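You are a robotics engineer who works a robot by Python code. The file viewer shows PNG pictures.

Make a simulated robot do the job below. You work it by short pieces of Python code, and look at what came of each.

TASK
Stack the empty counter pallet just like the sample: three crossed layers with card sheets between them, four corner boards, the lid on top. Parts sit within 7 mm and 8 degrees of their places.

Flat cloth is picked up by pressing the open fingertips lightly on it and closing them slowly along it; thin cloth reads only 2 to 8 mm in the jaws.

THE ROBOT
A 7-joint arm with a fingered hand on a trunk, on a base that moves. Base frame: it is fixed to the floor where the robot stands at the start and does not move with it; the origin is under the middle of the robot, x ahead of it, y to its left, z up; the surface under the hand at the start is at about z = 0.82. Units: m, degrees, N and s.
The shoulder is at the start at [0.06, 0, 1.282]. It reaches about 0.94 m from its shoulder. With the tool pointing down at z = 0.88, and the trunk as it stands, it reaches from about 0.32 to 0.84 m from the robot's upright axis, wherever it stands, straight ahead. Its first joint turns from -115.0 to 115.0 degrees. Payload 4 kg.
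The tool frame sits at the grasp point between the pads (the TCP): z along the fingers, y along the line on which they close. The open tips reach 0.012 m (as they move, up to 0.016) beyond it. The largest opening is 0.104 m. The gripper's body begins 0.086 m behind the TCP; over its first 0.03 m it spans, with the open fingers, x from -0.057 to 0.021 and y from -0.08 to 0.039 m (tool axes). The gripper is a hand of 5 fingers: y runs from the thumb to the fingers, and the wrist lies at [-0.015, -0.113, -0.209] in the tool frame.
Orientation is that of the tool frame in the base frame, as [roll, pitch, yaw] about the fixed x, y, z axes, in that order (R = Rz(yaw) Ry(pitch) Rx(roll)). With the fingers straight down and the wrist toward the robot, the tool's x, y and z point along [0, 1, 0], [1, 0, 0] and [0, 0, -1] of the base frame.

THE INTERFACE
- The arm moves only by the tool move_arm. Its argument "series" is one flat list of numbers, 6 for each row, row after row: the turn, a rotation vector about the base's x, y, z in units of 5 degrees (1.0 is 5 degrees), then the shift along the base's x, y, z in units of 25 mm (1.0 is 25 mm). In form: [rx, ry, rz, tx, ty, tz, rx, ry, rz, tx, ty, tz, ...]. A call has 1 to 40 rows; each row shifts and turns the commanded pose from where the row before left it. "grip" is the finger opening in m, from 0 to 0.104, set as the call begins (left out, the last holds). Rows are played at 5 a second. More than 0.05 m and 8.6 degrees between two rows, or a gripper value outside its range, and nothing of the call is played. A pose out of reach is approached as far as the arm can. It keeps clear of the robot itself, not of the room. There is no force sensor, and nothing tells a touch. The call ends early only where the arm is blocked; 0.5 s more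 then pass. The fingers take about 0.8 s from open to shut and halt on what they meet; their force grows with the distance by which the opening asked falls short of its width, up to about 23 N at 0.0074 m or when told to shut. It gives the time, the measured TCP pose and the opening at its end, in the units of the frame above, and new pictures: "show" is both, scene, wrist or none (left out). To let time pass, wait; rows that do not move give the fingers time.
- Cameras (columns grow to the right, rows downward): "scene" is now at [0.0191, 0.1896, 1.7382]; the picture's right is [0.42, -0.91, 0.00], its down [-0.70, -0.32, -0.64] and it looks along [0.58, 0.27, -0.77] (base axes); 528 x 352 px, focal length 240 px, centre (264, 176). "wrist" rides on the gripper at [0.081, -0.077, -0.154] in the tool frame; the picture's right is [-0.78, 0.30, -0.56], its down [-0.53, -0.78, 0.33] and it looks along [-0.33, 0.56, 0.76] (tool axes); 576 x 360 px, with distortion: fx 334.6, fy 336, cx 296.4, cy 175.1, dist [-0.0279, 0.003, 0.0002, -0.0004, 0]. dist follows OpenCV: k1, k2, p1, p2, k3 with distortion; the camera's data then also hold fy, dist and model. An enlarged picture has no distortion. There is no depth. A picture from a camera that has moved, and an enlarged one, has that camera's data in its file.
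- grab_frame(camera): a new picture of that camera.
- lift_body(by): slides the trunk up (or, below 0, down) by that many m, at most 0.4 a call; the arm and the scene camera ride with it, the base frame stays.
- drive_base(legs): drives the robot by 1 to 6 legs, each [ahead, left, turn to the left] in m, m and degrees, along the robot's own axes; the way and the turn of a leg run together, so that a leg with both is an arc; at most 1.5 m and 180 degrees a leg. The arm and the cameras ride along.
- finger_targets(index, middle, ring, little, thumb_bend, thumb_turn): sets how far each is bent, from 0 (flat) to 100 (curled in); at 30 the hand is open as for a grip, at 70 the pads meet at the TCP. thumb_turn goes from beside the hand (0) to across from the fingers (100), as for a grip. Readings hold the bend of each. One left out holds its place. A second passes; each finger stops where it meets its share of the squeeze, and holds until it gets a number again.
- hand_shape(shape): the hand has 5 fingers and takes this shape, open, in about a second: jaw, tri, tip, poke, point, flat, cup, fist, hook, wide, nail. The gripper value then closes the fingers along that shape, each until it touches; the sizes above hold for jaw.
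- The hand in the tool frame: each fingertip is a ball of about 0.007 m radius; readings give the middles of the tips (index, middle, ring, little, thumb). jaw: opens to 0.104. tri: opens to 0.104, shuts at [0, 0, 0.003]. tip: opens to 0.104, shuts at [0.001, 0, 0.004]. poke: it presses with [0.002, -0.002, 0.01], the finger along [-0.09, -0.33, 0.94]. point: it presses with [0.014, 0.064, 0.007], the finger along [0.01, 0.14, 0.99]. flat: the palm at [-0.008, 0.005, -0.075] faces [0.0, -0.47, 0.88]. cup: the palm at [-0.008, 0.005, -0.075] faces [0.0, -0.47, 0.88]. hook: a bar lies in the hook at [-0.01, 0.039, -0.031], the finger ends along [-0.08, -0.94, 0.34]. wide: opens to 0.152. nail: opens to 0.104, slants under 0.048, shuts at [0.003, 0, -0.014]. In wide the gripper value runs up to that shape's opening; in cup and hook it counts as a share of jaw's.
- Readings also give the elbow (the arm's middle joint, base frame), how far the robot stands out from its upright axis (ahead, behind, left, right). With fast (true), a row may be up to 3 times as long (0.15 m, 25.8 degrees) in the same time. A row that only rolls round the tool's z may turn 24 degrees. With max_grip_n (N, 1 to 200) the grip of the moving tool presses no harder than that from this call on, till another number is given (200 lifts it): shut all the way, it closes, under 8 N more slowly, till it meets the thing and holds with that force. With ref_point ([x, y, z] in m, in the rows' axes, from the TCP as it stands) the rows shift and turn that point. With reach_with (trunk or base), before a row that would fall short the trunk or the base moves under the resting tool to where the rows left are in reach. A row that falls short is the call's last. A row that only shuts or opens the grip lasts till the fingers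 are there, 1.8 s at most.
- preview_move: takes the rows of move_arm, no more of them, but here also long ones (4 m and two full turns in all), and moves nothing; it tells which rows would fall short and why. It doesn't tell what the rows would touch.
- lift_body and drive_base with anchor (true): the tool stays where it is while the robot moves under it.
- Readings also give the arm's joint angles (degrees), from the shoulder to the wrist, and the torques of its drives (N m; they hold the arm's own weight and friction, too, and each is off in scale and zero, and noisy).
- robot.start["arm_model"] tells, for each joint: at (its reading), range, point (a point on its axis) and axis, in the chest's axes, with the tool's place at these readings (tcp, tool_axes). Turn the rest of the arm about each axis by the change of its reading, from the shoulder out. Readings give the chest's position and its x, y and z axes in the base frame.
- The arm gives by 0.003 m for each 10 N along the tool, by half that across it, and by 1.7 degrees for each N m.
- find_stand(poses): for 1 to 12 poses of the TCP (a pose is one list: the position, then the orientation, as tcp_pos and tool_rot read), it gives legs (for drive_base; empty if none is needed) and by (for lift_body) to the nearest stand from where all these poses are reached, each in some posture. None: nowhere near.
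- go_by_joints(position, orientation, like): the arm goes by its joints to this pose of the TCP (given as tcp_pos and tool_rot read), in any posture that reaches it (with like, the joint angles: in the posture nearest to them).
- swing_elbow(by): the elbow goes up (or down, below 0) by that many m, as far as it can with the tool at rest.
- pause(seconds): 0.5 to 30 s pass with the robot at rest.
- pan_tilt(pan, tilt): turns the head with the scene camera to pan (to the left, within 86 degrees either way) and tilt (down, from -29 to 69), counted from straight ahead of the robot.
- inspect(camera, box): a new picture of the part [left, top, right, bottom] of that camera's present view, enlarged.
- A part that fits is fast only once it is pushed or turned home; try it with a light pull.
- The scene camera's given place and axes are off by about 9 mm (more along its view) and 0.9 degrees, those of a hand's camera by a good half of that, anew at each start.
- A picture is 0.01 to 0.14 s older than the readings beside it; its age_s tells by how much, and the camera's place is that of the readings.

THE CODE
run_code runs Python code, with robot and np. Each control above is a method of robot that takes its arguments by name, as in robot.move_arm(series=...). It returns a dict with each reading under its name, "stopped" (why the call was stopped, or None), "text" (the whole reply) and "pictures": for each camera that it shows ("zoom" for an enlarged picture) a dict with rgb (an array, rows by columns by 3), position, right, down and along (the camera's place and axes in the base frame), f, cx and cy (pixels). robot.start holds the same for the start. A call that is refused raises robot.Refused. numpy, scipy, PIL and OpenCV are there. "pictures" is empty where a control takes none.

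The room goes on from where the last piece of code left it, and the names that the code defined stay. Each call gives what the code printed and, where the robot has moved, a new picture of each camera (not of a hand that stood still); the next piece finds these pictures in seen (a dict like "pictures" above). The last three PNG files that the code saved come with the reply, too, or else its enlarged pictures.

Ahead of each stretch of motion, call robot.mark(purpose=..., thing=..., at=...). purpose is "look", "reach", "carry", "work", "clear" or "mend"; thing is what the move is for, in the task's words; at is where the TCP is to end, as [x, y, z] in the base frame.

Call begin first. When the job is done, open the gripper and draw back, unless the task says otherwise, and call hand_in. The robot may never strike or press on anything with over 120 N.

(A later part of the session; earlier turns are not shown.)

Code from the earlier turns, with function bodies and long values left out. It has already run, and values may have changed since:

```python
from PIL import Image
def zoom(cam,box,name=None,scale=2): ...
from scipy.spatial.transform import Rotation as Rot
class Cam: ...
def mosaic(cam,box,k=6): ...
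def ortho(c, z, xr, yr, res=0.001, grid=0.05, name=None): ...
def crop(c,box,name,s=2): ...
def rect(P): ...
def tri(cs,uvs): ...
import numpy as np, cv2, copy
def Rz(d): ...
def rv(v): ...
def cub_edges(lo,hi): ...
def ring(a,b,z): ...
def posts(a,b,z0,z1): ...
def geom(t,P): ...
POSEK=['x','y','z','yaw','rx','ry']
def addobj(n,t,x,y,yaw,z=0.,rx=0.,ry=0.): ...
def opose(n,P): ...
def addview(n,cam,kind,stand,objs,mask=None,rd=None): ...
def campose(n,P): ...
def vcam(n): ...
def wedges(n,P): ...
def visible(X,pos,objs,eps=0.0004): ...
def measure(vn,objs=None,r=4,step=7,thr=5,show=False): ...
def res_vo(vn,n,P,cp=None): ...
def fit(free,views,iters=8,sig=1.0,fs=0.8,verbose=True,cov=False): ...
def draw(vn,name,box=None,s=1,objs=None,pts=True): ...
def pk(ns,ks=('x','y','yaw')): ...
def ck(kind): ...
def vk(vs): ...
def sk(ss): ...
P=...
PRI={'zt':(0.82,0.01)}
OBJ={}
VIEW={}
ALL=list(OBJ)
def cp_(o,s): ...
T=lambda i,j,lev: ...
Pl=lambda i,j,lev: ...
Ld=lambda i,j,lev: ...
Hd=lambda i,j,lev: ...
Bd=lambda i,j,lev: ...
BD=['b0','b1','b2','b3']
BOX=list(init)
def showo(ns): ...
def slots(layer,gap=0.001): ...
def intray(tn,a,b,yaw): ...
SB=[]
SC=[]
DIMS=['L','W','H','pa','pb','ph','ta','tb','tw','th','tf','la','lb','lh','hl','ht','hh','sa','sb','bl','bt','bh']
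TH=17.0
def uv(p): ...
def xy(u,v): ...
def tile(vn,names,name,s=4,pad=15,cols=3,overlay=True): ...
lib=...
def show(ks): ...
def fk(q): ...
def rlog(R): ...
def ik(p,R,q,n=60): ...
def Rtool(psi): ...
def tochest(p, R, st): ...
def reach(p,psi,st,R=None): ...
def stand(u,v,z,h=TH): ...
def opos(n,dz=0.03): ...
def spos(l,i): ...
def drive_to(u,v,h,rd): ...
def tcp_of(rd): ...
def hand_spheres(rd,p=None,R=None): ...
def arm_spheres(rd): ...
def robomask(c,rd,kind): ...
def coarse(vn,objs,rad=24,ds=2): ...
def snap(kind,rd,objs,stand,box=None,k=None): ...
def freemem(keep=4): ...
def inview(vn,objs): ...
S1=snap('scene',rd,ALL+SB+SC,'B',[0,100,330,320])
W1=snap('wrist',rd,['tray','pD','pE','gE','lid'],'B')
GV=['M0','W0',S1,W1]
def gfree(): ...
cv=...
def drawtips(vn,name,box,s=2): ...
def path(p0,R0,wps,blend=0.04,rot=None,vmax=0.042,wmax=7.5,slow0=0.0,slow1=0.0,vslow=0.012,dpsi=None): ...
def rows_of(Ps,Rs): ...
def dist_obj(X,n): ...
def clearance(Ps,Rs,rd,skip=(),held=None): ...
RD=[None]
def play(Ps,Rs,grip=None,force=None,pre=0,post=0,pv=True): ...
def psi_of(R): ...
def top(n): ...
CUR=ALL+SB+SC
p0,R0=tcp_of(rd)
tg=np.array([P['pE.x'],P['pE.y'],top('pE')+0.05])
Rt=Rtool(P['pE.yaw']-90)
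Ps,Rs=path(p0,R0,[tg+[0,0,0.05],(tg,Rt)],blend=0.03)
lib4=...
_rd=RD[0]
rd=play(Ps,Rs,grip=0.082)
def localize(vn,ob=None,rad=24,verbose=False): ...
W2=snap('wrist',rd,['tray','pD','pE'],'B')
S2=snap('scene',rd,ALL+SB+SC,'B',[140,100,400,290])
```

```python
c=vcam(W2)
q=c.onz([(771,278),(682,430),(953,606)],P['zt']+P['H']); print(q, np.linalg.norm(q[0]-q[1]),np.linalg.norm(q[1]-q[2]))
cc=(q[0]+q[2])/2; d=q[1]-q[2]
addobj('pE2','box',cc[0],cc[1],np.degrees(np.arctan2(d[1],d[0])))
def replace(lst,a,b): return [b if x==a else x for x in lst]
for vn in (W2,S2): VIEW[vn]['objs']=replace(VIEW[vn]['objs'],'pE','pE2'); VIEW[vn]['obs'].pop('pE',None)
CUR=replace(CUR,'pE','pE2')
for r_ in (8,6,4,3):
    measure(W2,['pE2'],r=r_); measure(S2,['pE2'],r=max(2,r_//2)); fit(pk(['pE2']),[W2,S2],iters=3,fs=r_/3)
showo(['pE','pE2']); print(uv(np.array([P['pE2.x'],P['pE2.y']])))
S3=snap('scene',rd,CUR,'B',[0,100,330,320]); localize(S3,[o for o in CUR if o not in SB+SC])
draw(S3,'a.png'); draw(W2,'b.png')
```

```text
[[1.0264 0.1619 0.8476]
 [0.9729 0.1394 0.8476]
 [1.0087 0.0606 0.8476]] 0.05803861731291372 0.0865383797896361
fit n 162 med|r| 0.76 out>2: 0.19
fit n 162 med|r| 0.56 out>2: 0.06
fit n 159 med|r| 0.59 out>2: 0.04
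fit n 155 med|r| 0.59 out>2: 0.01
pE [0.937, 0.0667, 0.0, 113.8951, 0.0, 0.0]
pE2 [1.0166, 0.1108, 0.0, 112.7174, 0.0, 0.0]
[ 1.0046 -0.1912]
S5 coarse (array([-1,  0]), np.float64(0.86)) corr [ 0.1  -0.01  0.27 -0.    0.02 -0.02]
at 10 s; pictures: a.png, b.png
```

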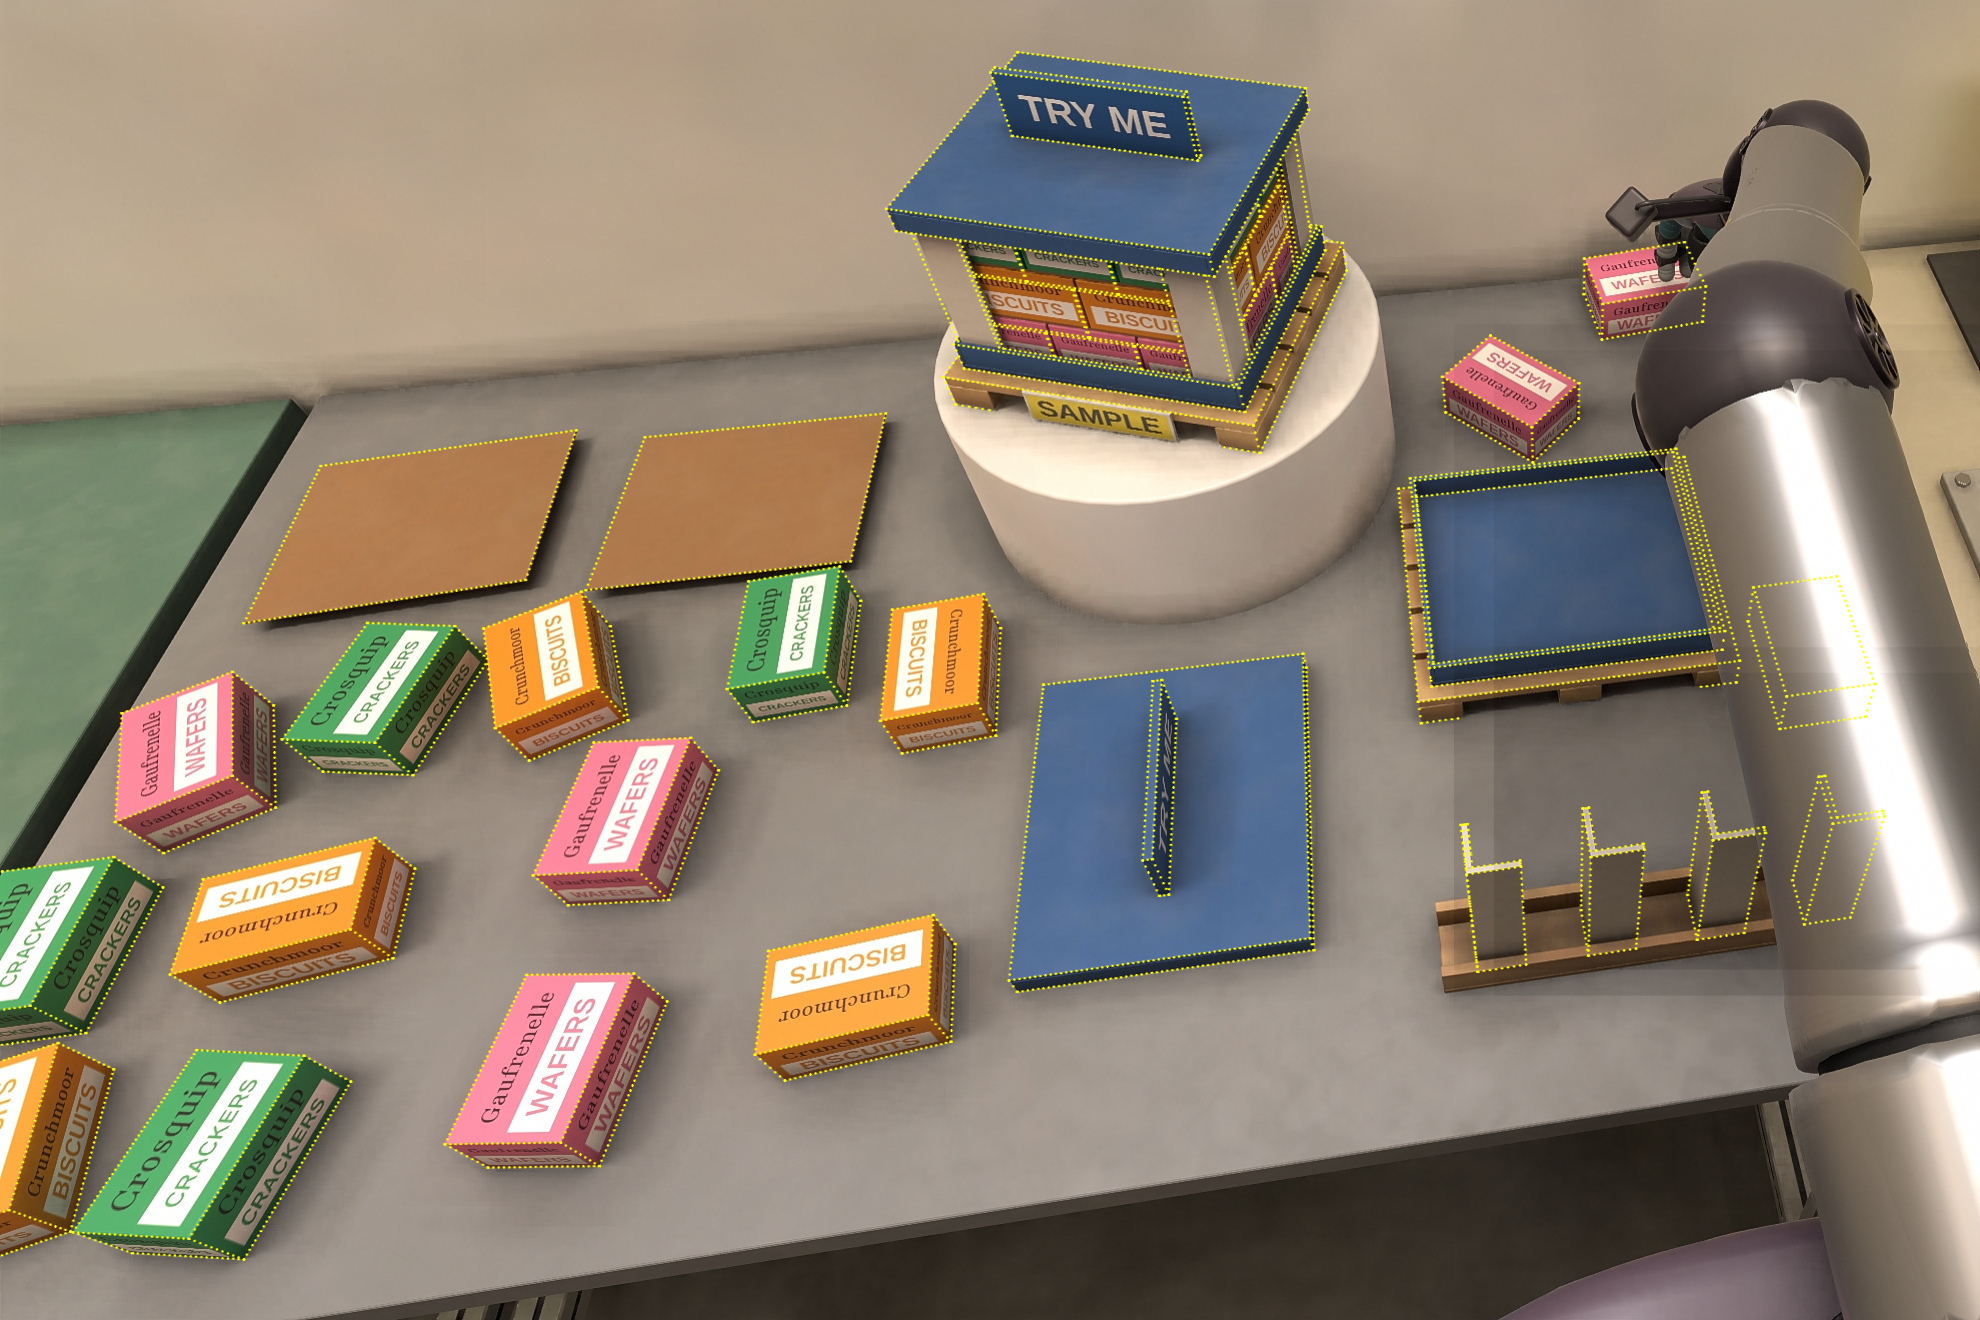

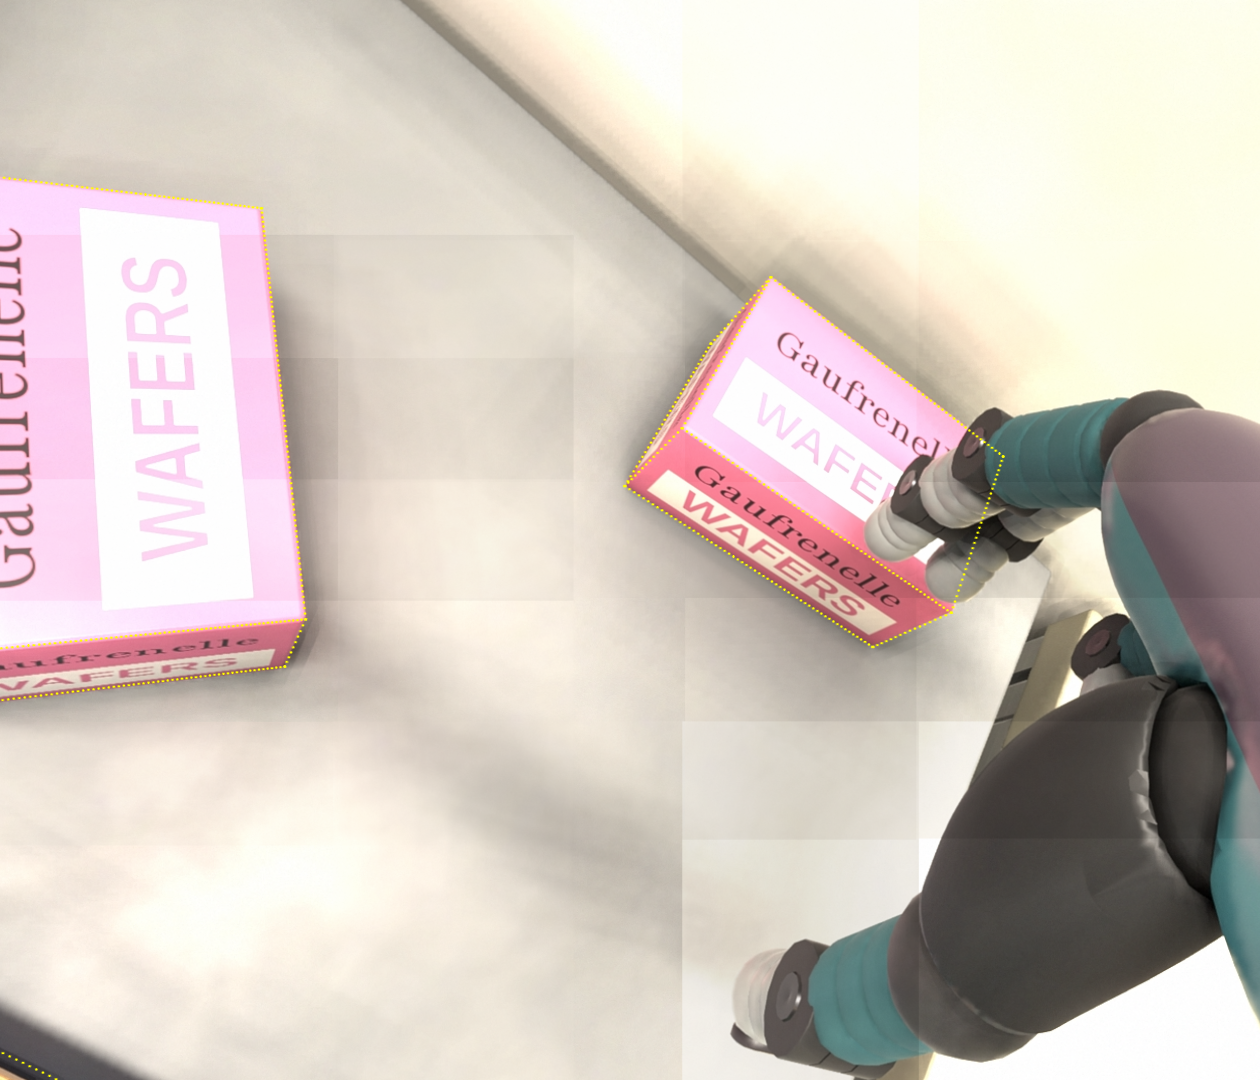

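```python
Zt=mosaic('wrist',[236,140,380,360],k=6)
Image.fromarray(np.hstack([cv2.resize(Zt.rgb[:450,200:700],None,fx=2,fy=2,interpolation=cv2.INTER_CUBIC),cv2.resize(Zt.rgb[870:,:400],None,fx=2,fy=2,interpolation=cv2.INTER_CUBIC)])).save('a.png')
crop(VIEW[S3]['cam'],(1580,170,1780,340),'b.png',5)
```

```text
at 10 s; pictures: a.png, b.png
```

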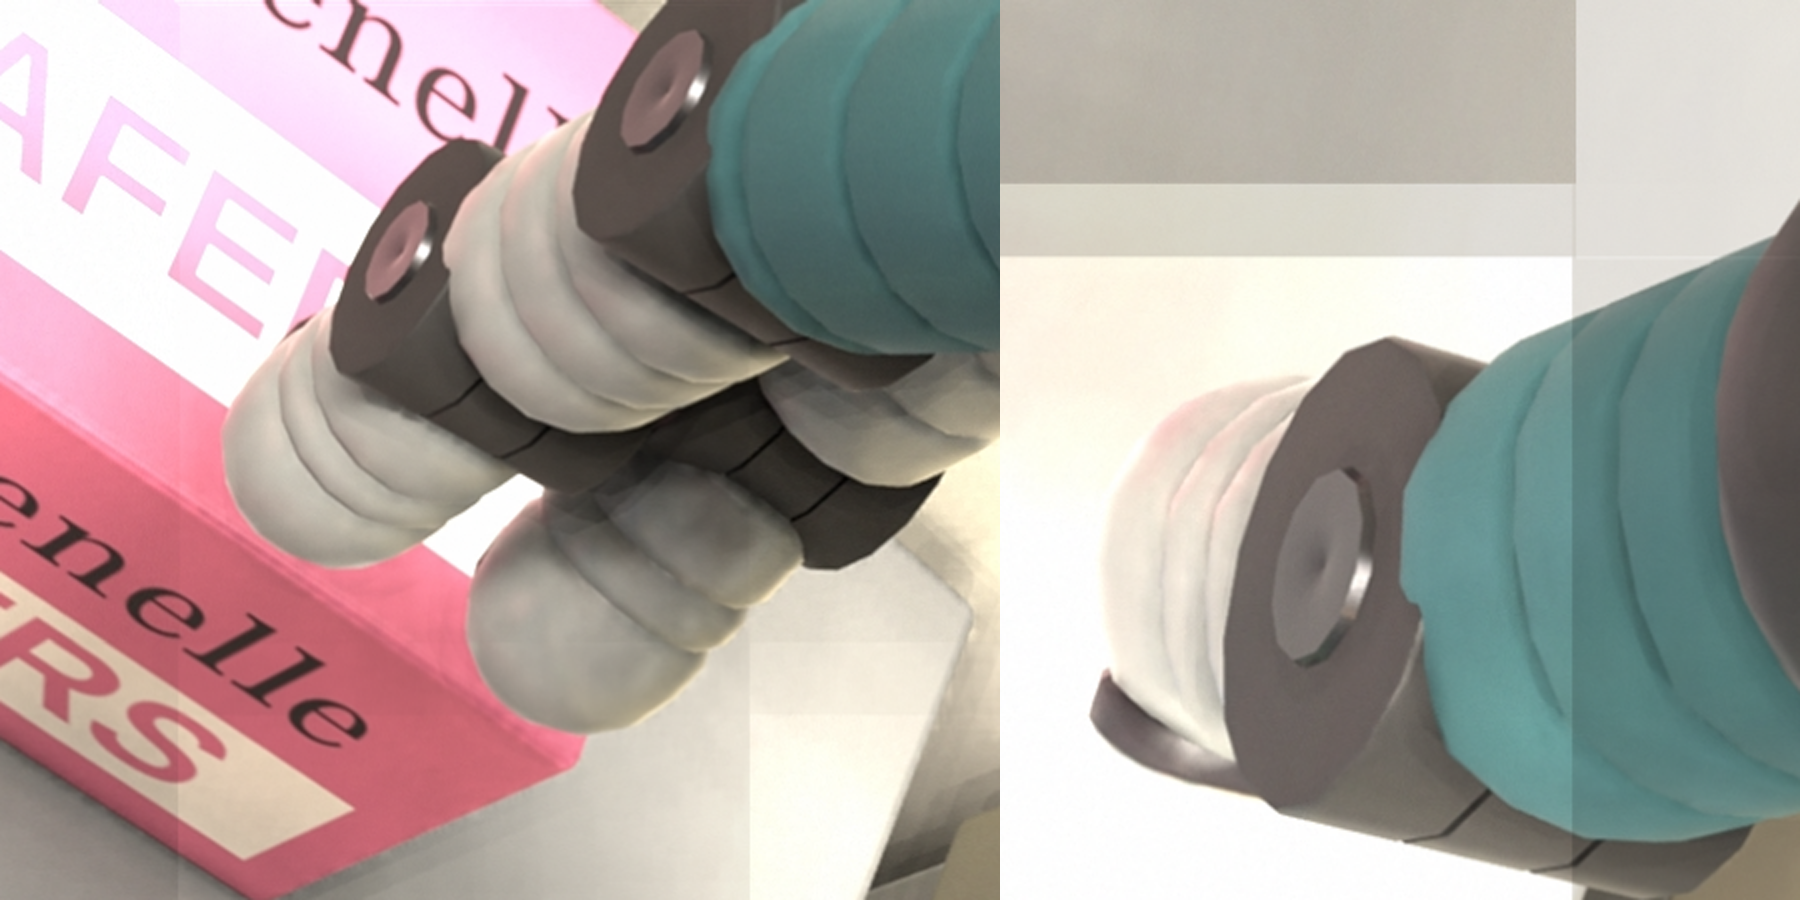

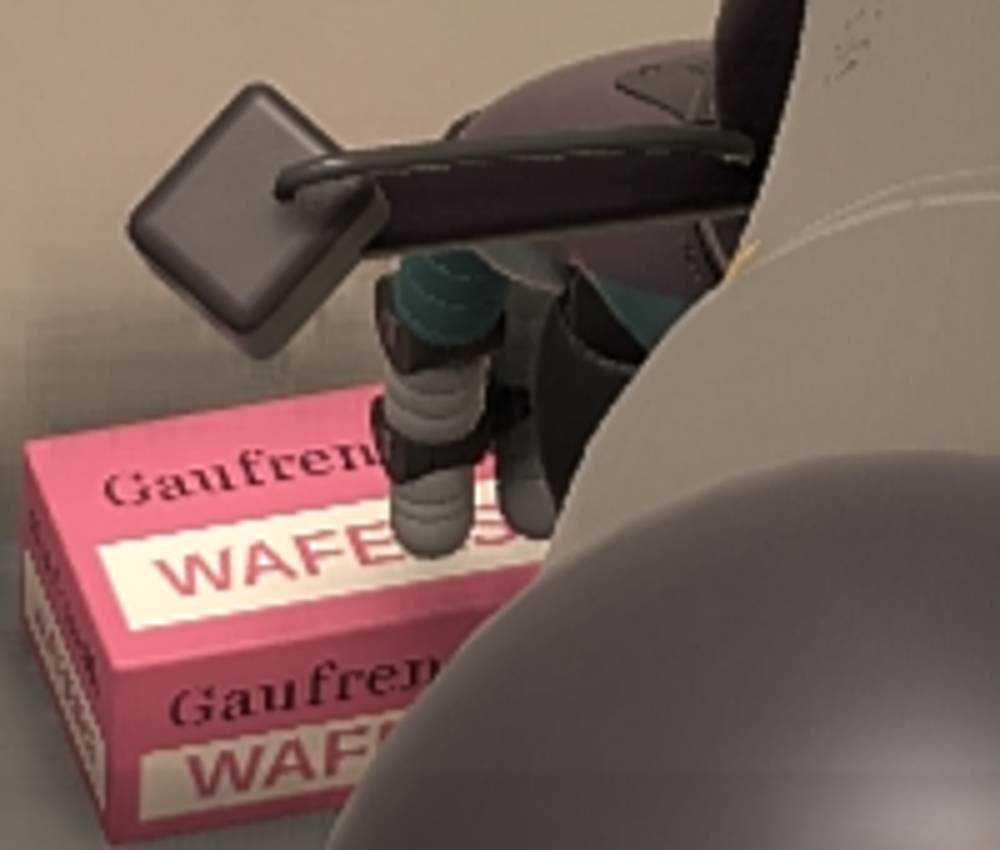

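```python
lib=lib.replace("        for k,i in idx.items():\n            if k in PRI:","""        for fn,keys in EXTRA:
            ks=[k for k in keys if k in idx]
            if not ks: continue
            r0=fn(P); J=np.zeros((len(r0),len(ks)))
            for j,k in enumerate(ks):
                o=P[k]; P[k]=o+1e-6; J[:,j]=(fn(P)-r0)/1e-6; P[k]=o
            ii=[idx[k] for k in ks]; Hs[np.ix_(ii,ii)]+=J.T@J; gs[ii]+=J.T@r0
        for k,i in idx.items():
            if k in PRI:""")
exec(lib); open('lib.py','w').write(lib); EXTRA=[]
def calcam(c,kind,P):
    c=copy.copy(c); d=np.array([P['%s.c%d'%(kind,i)] for i in range(6)]); c.pos=c.pos+d[:3]@c.R; c.R=rv(d[3:]).T@c.R; return c
def tipres(c,kind,rd,idx,uvs,sig):
    p,R=tcp_of(rd); X=np.array([p+R@np.array(rd['fingertips'][i]) for i in idx]); uvs=np.array(uvs,float)
    def fn(P):
        cc=calcam(c,kind,P); z=(X-cc.pos)@cc.R[2]
        return ((cc.proj(X)-uvs)*(z/cc.f)[:,None]/np.array(sig)[:,None]).ravel()
    return fn
f1=tipres(Zt,'wrist',rd,[0,1,4],[(368.5,226),(493.5,306),(141,1150)],[0.0005,0.0005,0.001])
f2=tipres(VIEW[S3]['cam'],'scene',rd,[0],[(1666.4,273.6)],[0.001])
print(f1(P)*0.5,f2(P))
p,R=tcp_of(rd); print('radius',[rr*((p+R@np.array(rd['fingertips'][i])-Zt.pos)@Zt.R[2])/Zt.f for i,rr in ((0,58),(1,60.5),(4,90))])
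EXTRA+=[(f1,ck('wrist')),(f2,ck('scene'))]
GV=['M0','W0',S1,W1,W2,S3]
def regfit(extra=(),n=2):
    for it in range(n):
        for vn in GV: measure(vn,[o for o in VIEW[vn]['objs'] if o not in SB+SC],r=2 if VIEW[vn]['kind']=='scene' else 4)
        cv=fit(gfree()+list(extra),GV,iters=3,cov=True)
    return cv
cv=regfit(pk(['pE2']))
print(f1(P)*0.5,f2(P))
show(DIMS+['zt']+ck('scene')+ck('wrist')); print({k:round(float(cv[k]),4) for k in ['zt','L','tray.x','tray.y','tray.yaw','s1.z']+ck('wrist')}); showo(['tray','pE2','pD','s1','s2','Stray','Slid'])
for vn in GV: show(vk([vn]))
```

```text
[ 1.2698 -4.486   2.099  -2.984   0.1641  1.084 ] [-5.7032 -6.4221]
radius [np.float64(0.006129898707221616), np.float64(0.006590664324566854), np.float64(0.007197375577412331)]
fit n 10179 med|r| 0.13 out>2: 0.00
fit n 10181 med|r| 0.13 out>2: 0.00
[-0.0793 -0.7843  0.1459  0.3815 -0.09    0.6967] [-0.3008 -0.2479]
{'L': 0.0867, 'W': 0.0577, 'H': 0.039, 'pa': 0.1815, 'pb': 0.2102, 'ph': 0.0254, 'ta': 0.1613, 'tb': 0.1914, 'tw': 0.0028, 'th': 0.0214, 'tf': 0.0039, 'la': 0.1671, 'lb': 0.197, 'lh': 0.0164, 'hl': 0.1199, 'ht': 0.0053, 'hh': 0.0448, 'sa': 0.1445, 'sb': 0.1743, 'bl': 0.0279, 'bt': 0.0032, 'bh': 0.1228, 'zt': 0.8187, 'scene.c0': -0.0019, 'scene.c1': 0.0009, 'scene.c2': -0.004, 'scene.c3': 0.1482, 'scene.c4': -0.3268, 'scene.c5': -0.9419, 'wrist.c0': 0.0015, 'wrist.c1': -0.0068, 'wrist.c2': -0.0103, 'wrist.c3': -0.2397, 'wrist.c4': 0.1659, 'wrist.c5': 0.3469}
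{'zt': 0.0016, 'L': 0.0002, 'tray.x': 0.0011, 'tray.y': 0.0006, 'tray.yaw': 0.0913, 's1.z': 0.0012, 'wrist.c0': 0.0005, 'wrist.c1': 0.0005, 'wrist.c2': 0.0016, 'wrist.c3': 0.0908, 'wrist.c4': 0.0869, 'wrist.c5': 0.099}
tray [0.7095, 0.1389, 0.0, 17.0174, 0.0, 0.0]
pE2 [1.0126, 0.1162, 0.0, 112.8991, 0.0, 0.0]
pD [0.8736, 0.2027, 0.0, 61.2478, 0.0, 0.0]
s1 [0.6426, 0.9525, 0.011, 20.5104, 0.0, 0.0]
s2 [0.6979, 0.7371, 0.0108, 16.7796, 0.0, 0.0]
Stray [0.7915, 0.4306, 0.1304, -3.1839, 0.0, 0.0]
Slid [0.7911, 0.4303, 0.2712, -3.21, 0.0, 0.0]
{'M0.v0': 0.0, 'M0.v1': 0.0001, 'M0.v2': -0.0002, 'M0.v3': -0.0206, 'M0.v4': 0.0055, 'M0.v5': -0.0009}
{'W0.v0': 0.0003, 'W0.v1': 0.0004, 'W0.v2': 0.0002, 'W0.v3': -0.0337, 'W0.v4': 0.0692, 'W0.v5': 0.0366}
{'S1.v0': 0.0, 'S1.v1': -0.0, 'S1.v2': 0.0001, 'S1.v3': -0.0208, 'S1.v4': 0.0328, 'S1.v5': -0.0111}
{'W2.v0': -0.0002, 'W2.v1': -0.0007, 'W2.v2': -0.0001, 'W2.v3': -0.0219, 'W2.v4': -0.016, 'W2.v5': -0.0133}
{'W3.v0': -0.0001, 'W3.v1': 0.0001, 'W3.v2': -0.0, 'W3.v3': 0.0104, 'W3.v4': -0.0367, 'W3.v5': 0.0218}
{'S5.v0': 0.0001, 'S5.v1': -0.0, 'S5.v2': 0.0001, 'S5.v3': -0.0227, 'S5.v4': 0.0342, 'S5.v5': -0.0109}
at 10 s; pictures: none, as the robot has not moved
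```

```python
def resample():
    for l in range(3):
        for i,sl in enumerate(slots(l,0.0013)):
            addobj('S%d%d'%(l,i),'box',*intray('Stray',*sl),z=P['Stray.z']+P['ph']+P['tf']+l*(P['H']+0.002))
    for i,(sa,sb,yw) in enumerate([(-1,1,-90),(-1,-1,0),(1,-1,90),(1,1,180)]):
        addobj('Sb%d'%i,'board',*intray('Stray',sa*0.0765,sb*0.0915,yw),z=P['Stray.z']+P['ph']+P['tf'])
resample()
p0,R0=tcp_of(rd)
tg=np.array([P['pD.x'],P['pD.y'],top('pD')+0.035]); Rt=Rtool(P['pD.yaw'])
Ps,Rs=path(p0,R0,[(p0+tg)/2+[0,0,0.025],(tg,Rt)],blend=0.05)
print(len(Ps),clearance(Ps,Rs,rd))
robot.mark(purpose='reach',thing='wafers box',at=[P['pD.x'],P['pD.y'],top('pD')-0.005])
rd=play(Ps,Rs,grip=0.104)
W3=snap('wrist',rd,['tray','pD','pE2'],'B'); localize(W3)
draw(W3,'a.png'); print(rd['fingertips'])
```

```text
10 [('pD', (0.023, 9)), ('pE2', (0.029, 0)), ('ped', (0.042, 9)), ('tray', (0.057, 9))]
t 12.3 rows 9 err mm [ 0.5 -1.5  0.4] deg [ 0.21 -0.23 -0.15] open 0.0982 q [-4.2, 81.2, -22.9, 32.1, -117.7, -51.1, 107.8]
W6 coarse (array([0, 4]), np.float64(0.86)) corr [-0.05 -0.44  0.37  0.12 -0.01  0.04]
[[0.0097, 0.0582, 0.0034], [-0.0088, 0.0592, 0.0043], [-0.0247, -0.0073, -0.0554], [-0.0356, -0.0086, -0.0625], [-0.0001, -0.0605, 0.0013]]
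at 12 s; pictures: scene, wrist, a.png
```

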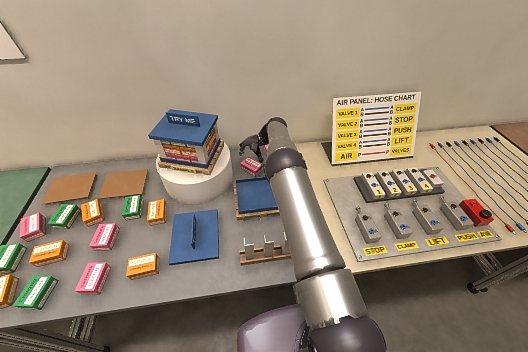

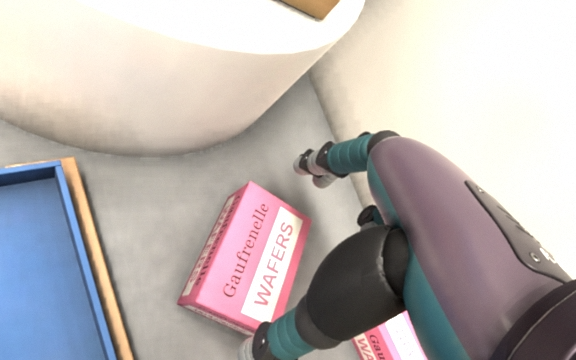

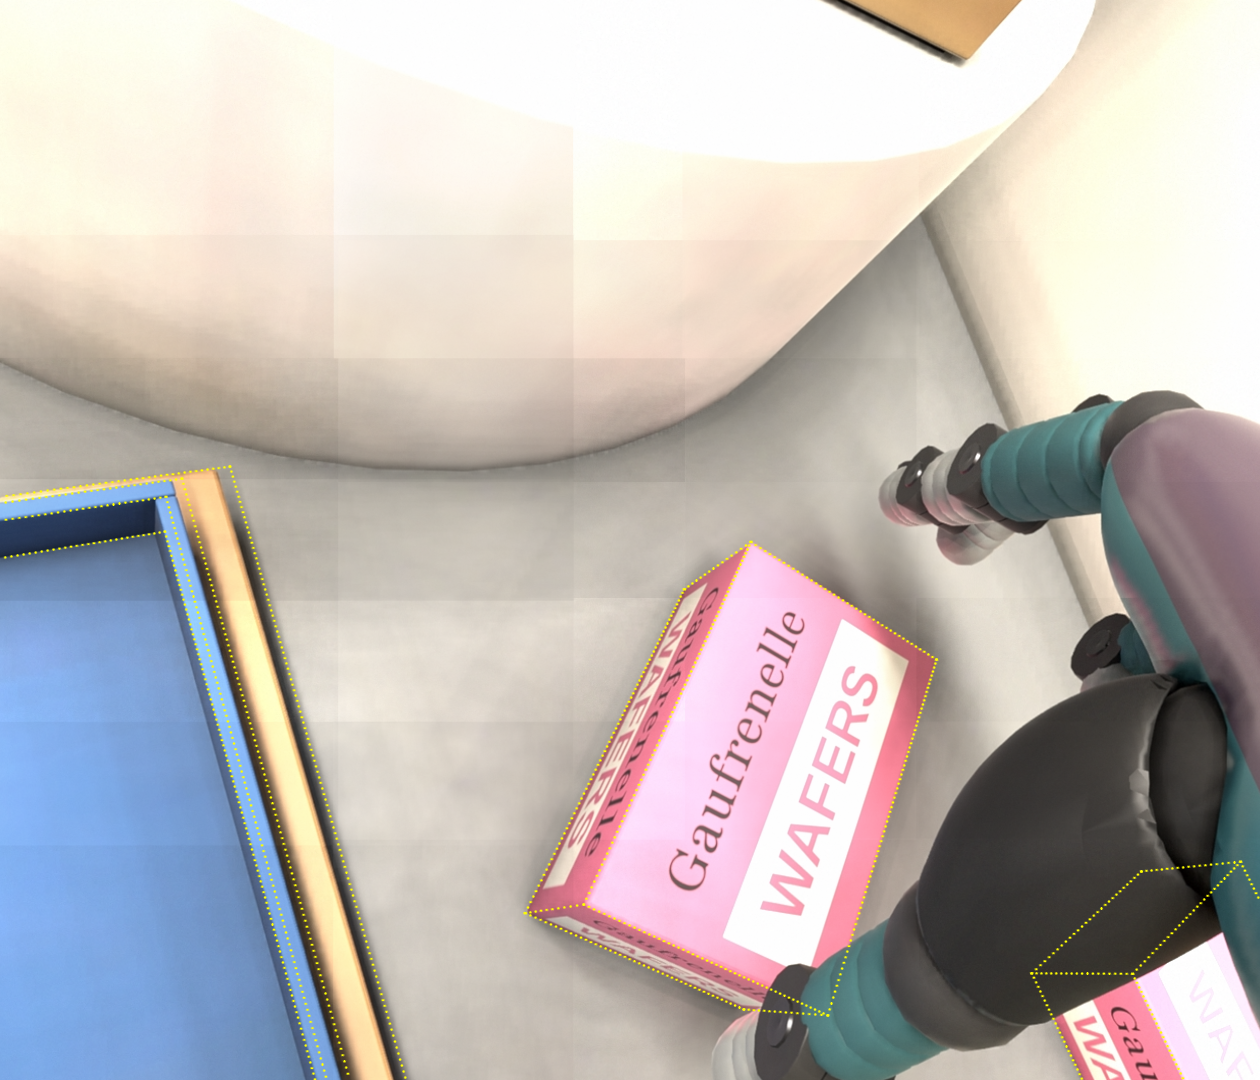

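```python
GV.append(W3)
print(coarse(W3,['tray'],20))
measure(W3,['pD'],r=4)
VIEW[W3]['w']=1.0
fit(gfree()+pk(['pE2']),GV,iters=4,fs=3)
for r_ in (6,4):
    measure(W3,r=r_); fit(gfree()+pk(['pE2']),GV,iters=3,fs=1.5)
VIEW[W3]['w']=0.25
cv=regfit(pk(['pE2']))
show(DIMS+['zt']+ck('scene')+ck('wrist'));  showo(['tray','pE2','pD']); show(vk([W3]))
draw(W3,'a.png',(0,400,700,1080),1.8); draw(W1,'b.png',(200,50,1000,780),1.8); draw(S3,'c.png',(1380,430,1760,740),3.5)
```

```text
(array([-11,   1]), np.float64(0.98))
fit n 10394 med|r| 0.15 out>2: 0.00
fit n 10442 med|r| 0.14 out>2: 0.00
fit n 10442 med|r| 0.14 out>2: 0.00
fit n 10457 med|r| 0.14 out>2: 0.00
fit n 10455 med|r| 0.14 out>2: 0.00
{'L': 0.0866, 'W': 0.0576, 'H': 0.0389, 'pa': 0.1805, 'pb': 0.2096, 'ph': 0.026, 'ta': 0.1608, 'tb': 0.1908, 'tw': 0.0028, 'th': 0.0216, 'tf': 0.0042, 'la': 0.1668, 'lb': 0.1968, 'lh': 0.0164, 'hl': 0.1197, 'ht': 0.0053, 'hh': 0.0447, 'sa': 0.1443, 'sb': 0.174, 'bl': 0.0279, 'bt': 0.0032, 'bh': 0.1227, 'zt': 0.8186, 'scene.c0': -0.0014, 'scene.c1': 0.0014, 'scene.c2': -0.0026, 'scene.c3': 0.1769, 'scene.c4': -0.3391, 'scene.c5': -0.9538, 'wrist.c0': 0.0016, 'wrist.c1': -0.0066, 'wrist.c2': -0.0094, 'wrist.c3': -0.203, 'wrist.c4': 0.1749, 'wrist.c5': 0.4035}
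tray [0.7091, 0.1383, 0.0, 17.0362, 0.0, 0.0]
pE2 [1.0128, 0.1158, 0.0, 112.9147, 0.0, 0.0]
pD [0.8741, 0.2023, 0.0, 61.1876, 0.0, 0.0]
{'W6.v0': 0.0001, 'W6.v1': -0.0002, 'W6.v2': 0.0004, 'W6.v3': 0.0156, 'W6.v4': 0.0112, 'W6.v5': 0.1137}
at 12 s; pictures: a.png, b.png, c.png
```

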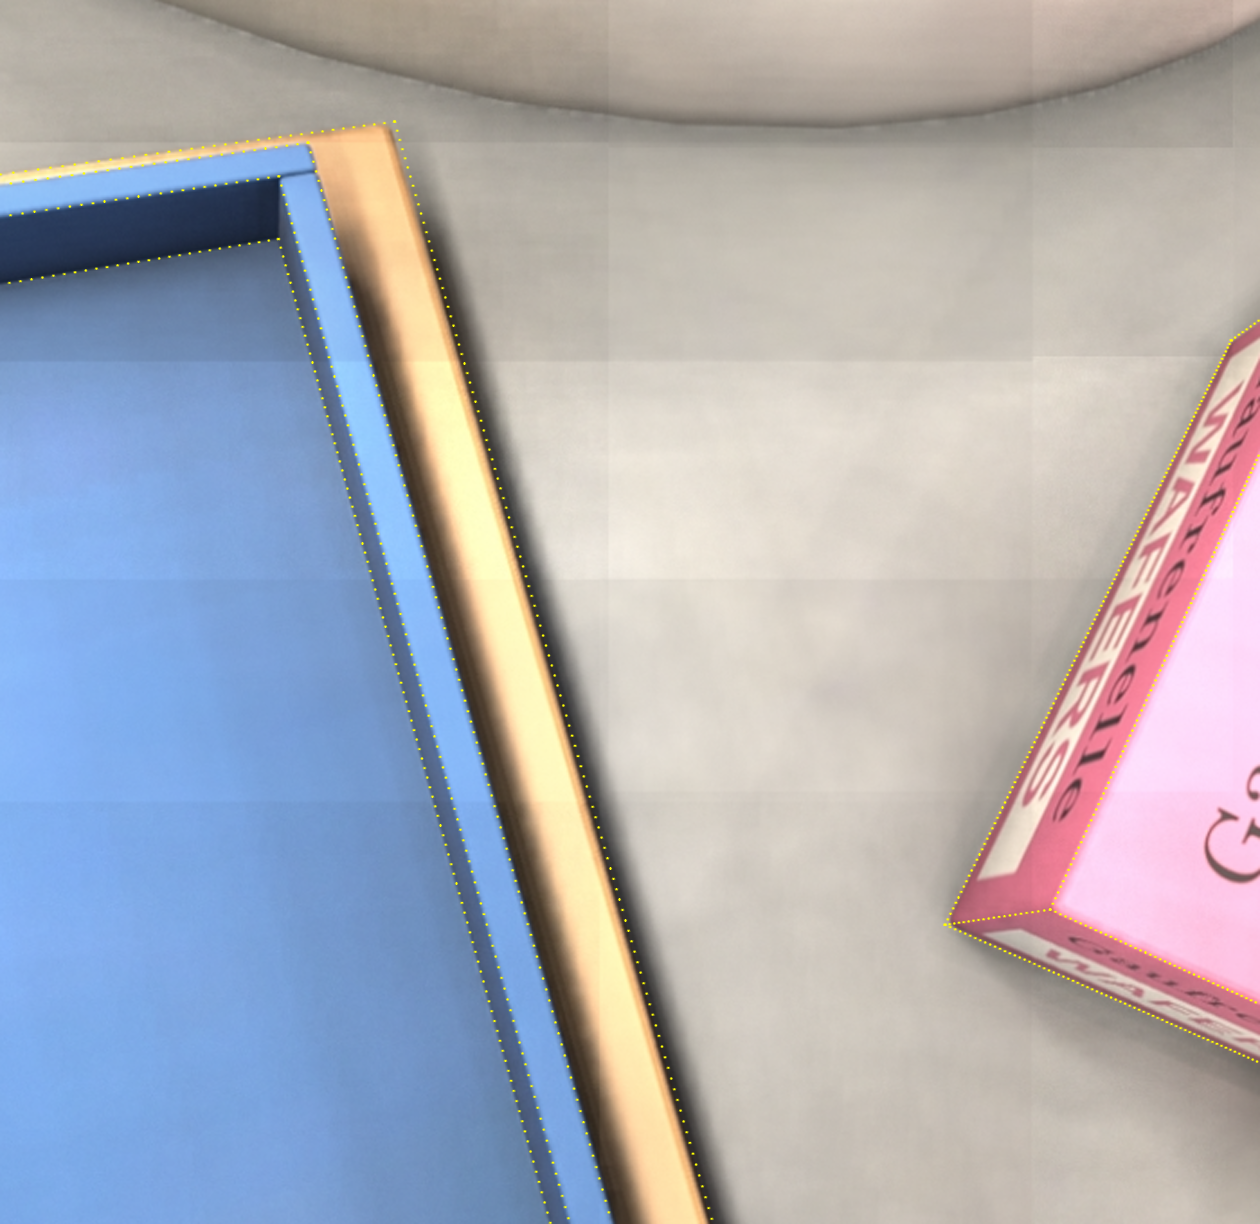

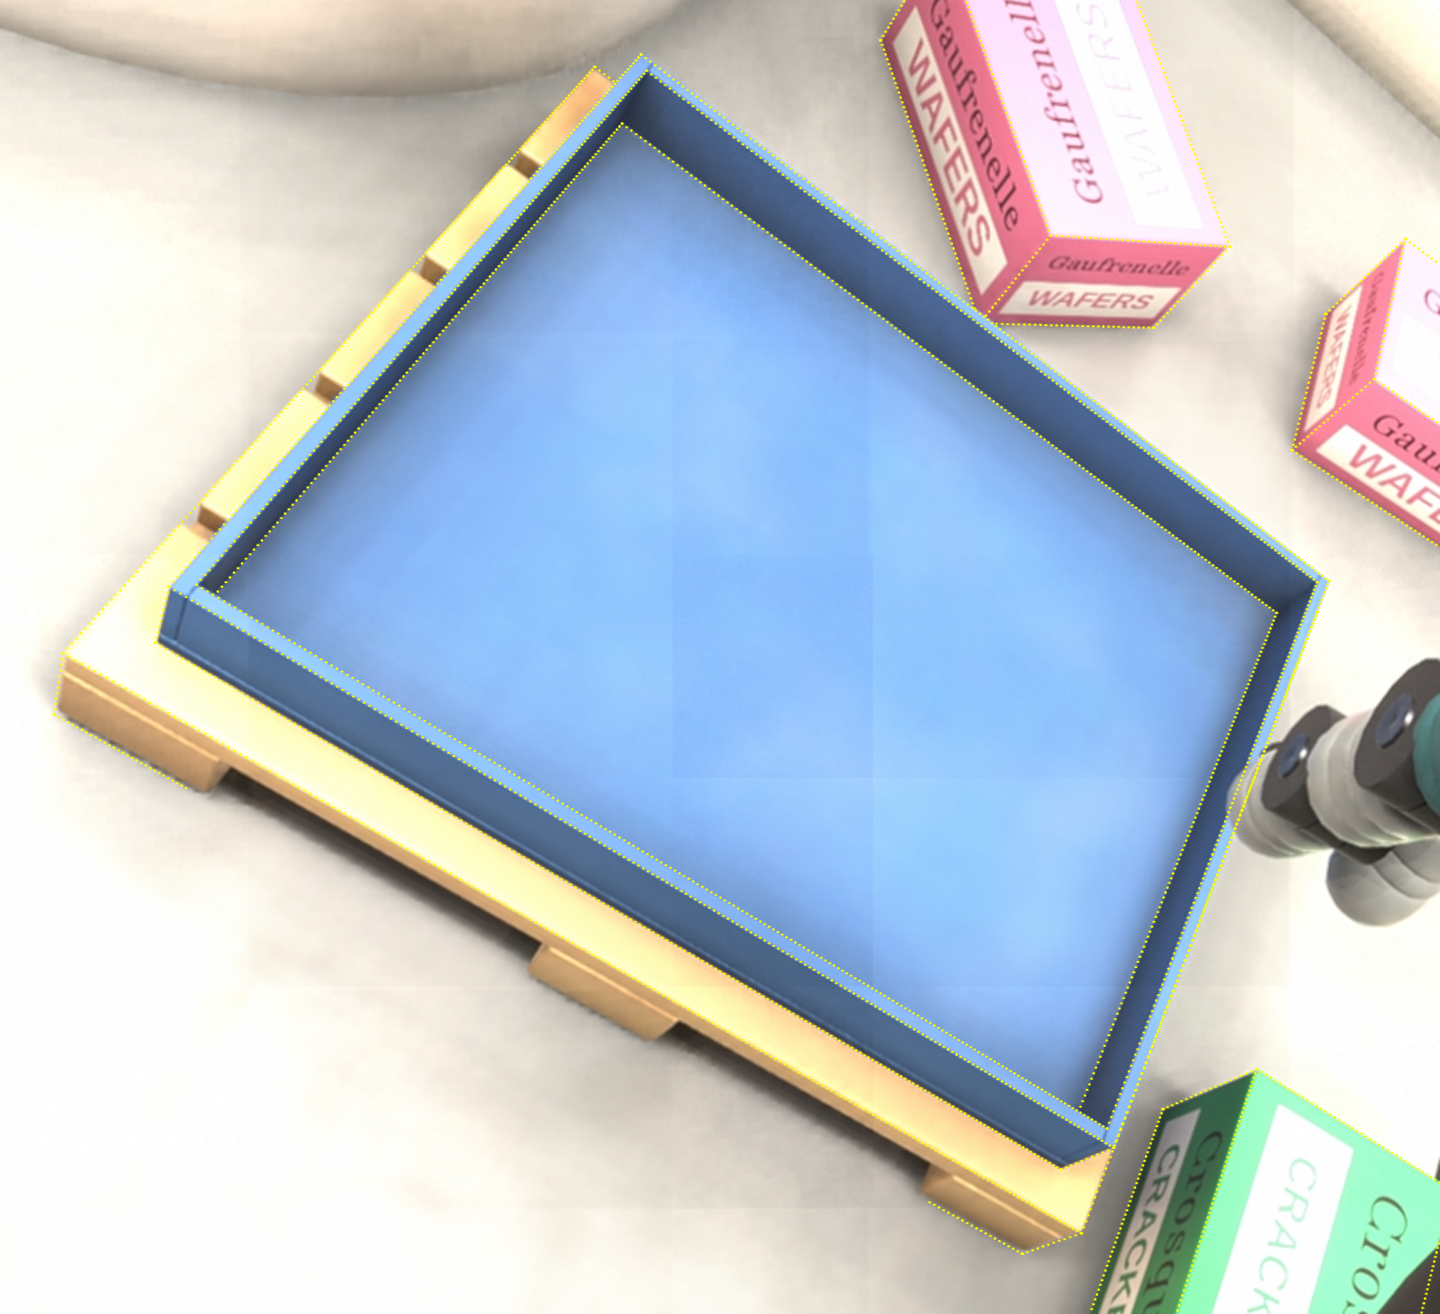

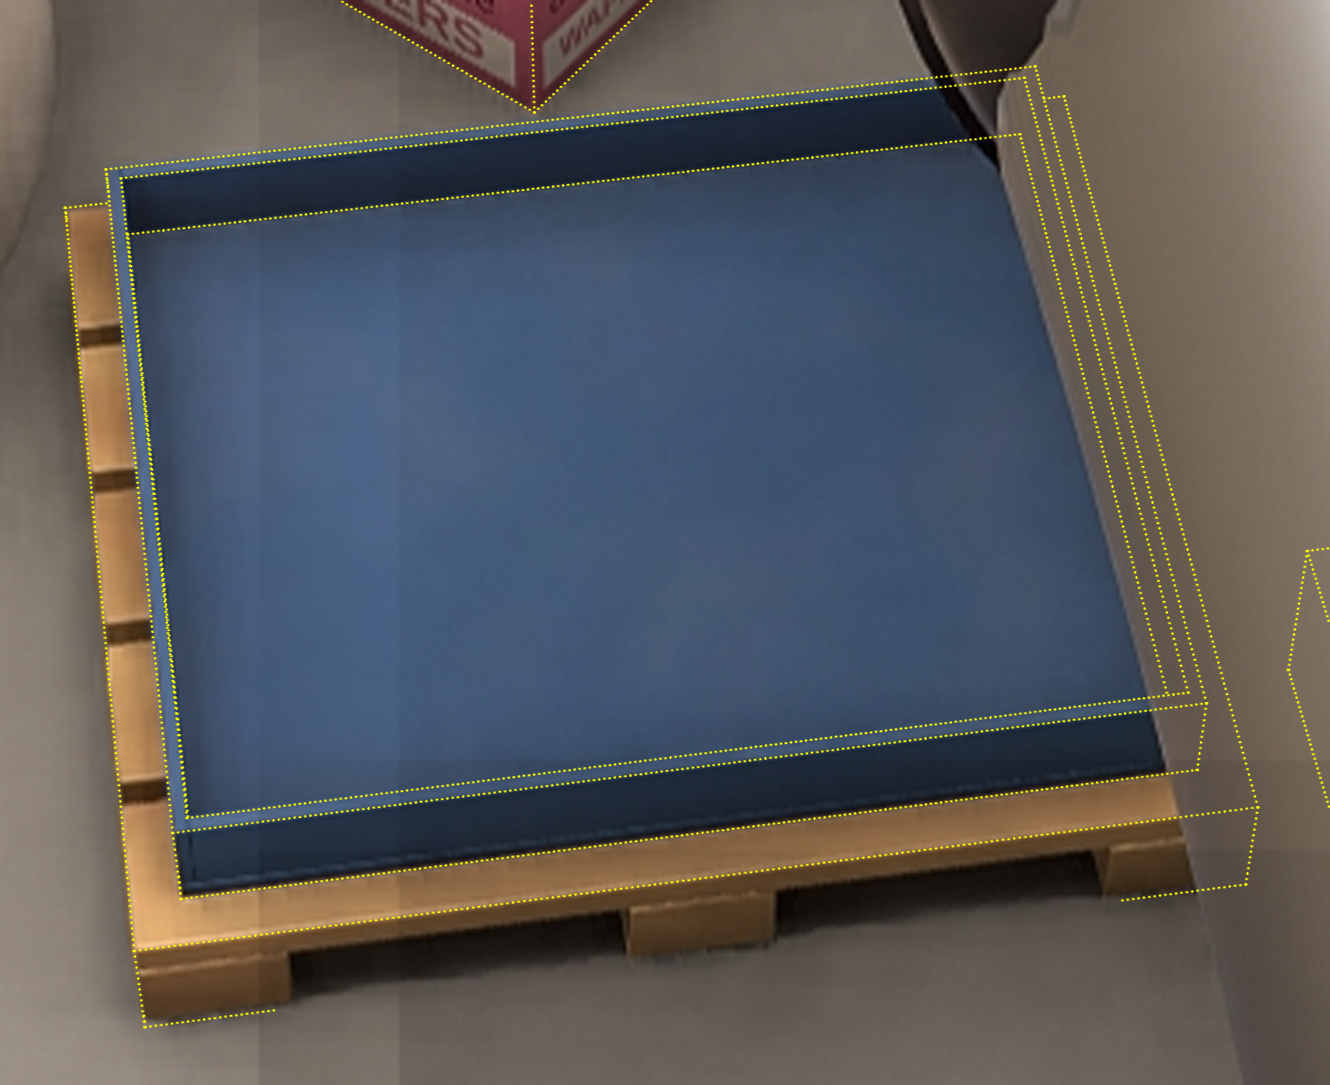

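```python
def hand_true(vn):
    v=VIEW[vn]; p,R=tcp_of(v['rd']); c0=calcam(v['cam'],'wrist',P); pos,Rc=campose(vn,P)
    D=Rc.T@c0.R
    return D@(p-c0.pos)+pos,D@R
def grip_close(force=8):
    r=robot.move_arm(series=[0.]*6,grip=0.0,max_grip_n=force); RD[0]=r
    print('closed t',r['t'],'open',r['gripper_width'],'tips',[r['fingertips'][i] for i in(0,1,4)]); return r
p0,R0=hand_true(W3)
tg=np.array([P['pD.x'],P['pD.y'],top('pD')-0.006]); Rt=Rtool(P['pD.yaw'])
Ps,Rs=path(p0,R0,[(tg,Rt)],slow1=0.02)
print(clearance(Ps,Rs,rd,skip=['pD']))
rd=play(Ps,Rs)
rd=grip_close(8)
print(rd['text'])
addobj('pDh','box',P['pD.x'],P['pD.y'],P['pD.yaw'])
W4=snap('wrist',rd,['tray','pDh','pE2'],'B'); localize(W4,['tray','pE2'])
def fitobj(vns,n,ks=POSEK,rad=20,rs=(8,5,4,3)):
    vns=[vns] if isinstance(vns,str) else vns
    keys=[n+'.'+k for k in ks]
    if rad:
        cs=coarse(vns[0],[n],rad); fit([n+'.x',n+'.y'],vns[:1],iters=2,fs=5,verbose=False)
    else: cs=None
    for r_ in rs:
        for vn in vns: measure(vn,[n],r=r_ if VIEW[vn]['kind']=='wrist' else max(2,r_//2))
        cv=fit(keys,vns,iters=3,fs=max(0.8,r_/4),verbose=False,cov=True)
    rr=np.concatenate([res_vo(vn,n,P) for vn in vns])
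    print(n,'coarse',cs,'n',len(rr),'med %.2f'%np.median(np.abs(rr)),[round(float(P[n+'.'+k]),4) for k in POSEK])
def inhand(vn,n):
    p,R=hand_true(vn); Ro,t=opose(n,P); Rr=R.T@Ro; tr=R.T@(t-p)
    return Rr,tr
fitobj(W4,'pDh'); Rr,tr=inhand(W4,'pDh'); print('in hand',tr,Rr)
draw(W4,'a.png')
```

```text
[('tray', (0.035, 5)), ('ped', (0.039, 5)), ('Stray', (0.059, 0)), ('wall', (0.08, 0))]
t 13.9 rows 5 err mm [ 0.3 -0.2 -0.4] deg [-0.05 -0.09  0.01] open 0.0982 q [-3.4, 86.4, -23.0, 28.0, -116.7, -49.7, 107.3]
closed t 14.9 open 0.0889 tips [[0.0096, 0.056, 0.0036], [-0.0088, 0.0474, 0.0037], [0.0004, -0.0529, 0.0025]]
t: 14.9
tcp_pos: [0.8745, 0.2022, 0.8511]
tool_rot: [-180.0, 0.1, 151.2]
gripper_width: 0.0889
shape: tri
bend: [32.0, 39.0, 95.0, 96.0, 36.0, 98.0]
fingertips: [[0.0096, 0.056, 0.0036], [-0.0088, 0.0474, 0.0037], [-0.0247, -0.0073, -0.0554], [-0.0356, -0.0086, -0.0625], [0.0004, -0.0529, 0.0025]]
joint angles: [-3.4, 86.5, -23.0, 28.0, -116.7, -49.7, 107.3]
joint torques: [1.11, -34.65, -2.21, -6.59, 0.6, 0.38, -0.22]
elbow: [0.513, 0.0428, 1.1952]
joints allow a turn about the tool's z of: [50.0, -10.0]
trunk travel left (down, up): [-0.752, 0.238]
robot x, y, heading: [0.1221, -0.1007, 17.2]
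stands out: [0.869, 0.276, 0.276, 0.276]
chest position: [0.1297, -0.0971, 1.1742]
chest axes: [[0.9555, 0.2951, -0.0026], [-0.2951, 0.9555, -0.0007], [0.0022, 0.0014, 1.0]]
head pan, tilt: [-9.9, 47.9]
W7 coarse (array([-6,  4]), np.float64(0.98)) corr [ 0.26 -0.48  0.11  0.08  0.08  0.03]
pDh coarse (array([-2, 12]), np.float64(0.77)) n 134 med 0.33 [0.8742, 0.2003, -0.001, 61.4037, 0.8979, -0.5592]
in hand [-0.0005 -0.0027  0.0339] [[ 0.0037  1.     -0.0012]
 [ 0.9999 -0.0037 -0.0165]
 [-0.0165 -0.0011 -0.9999]]
at 15 s; pictures: scene, wrist, a.png
```

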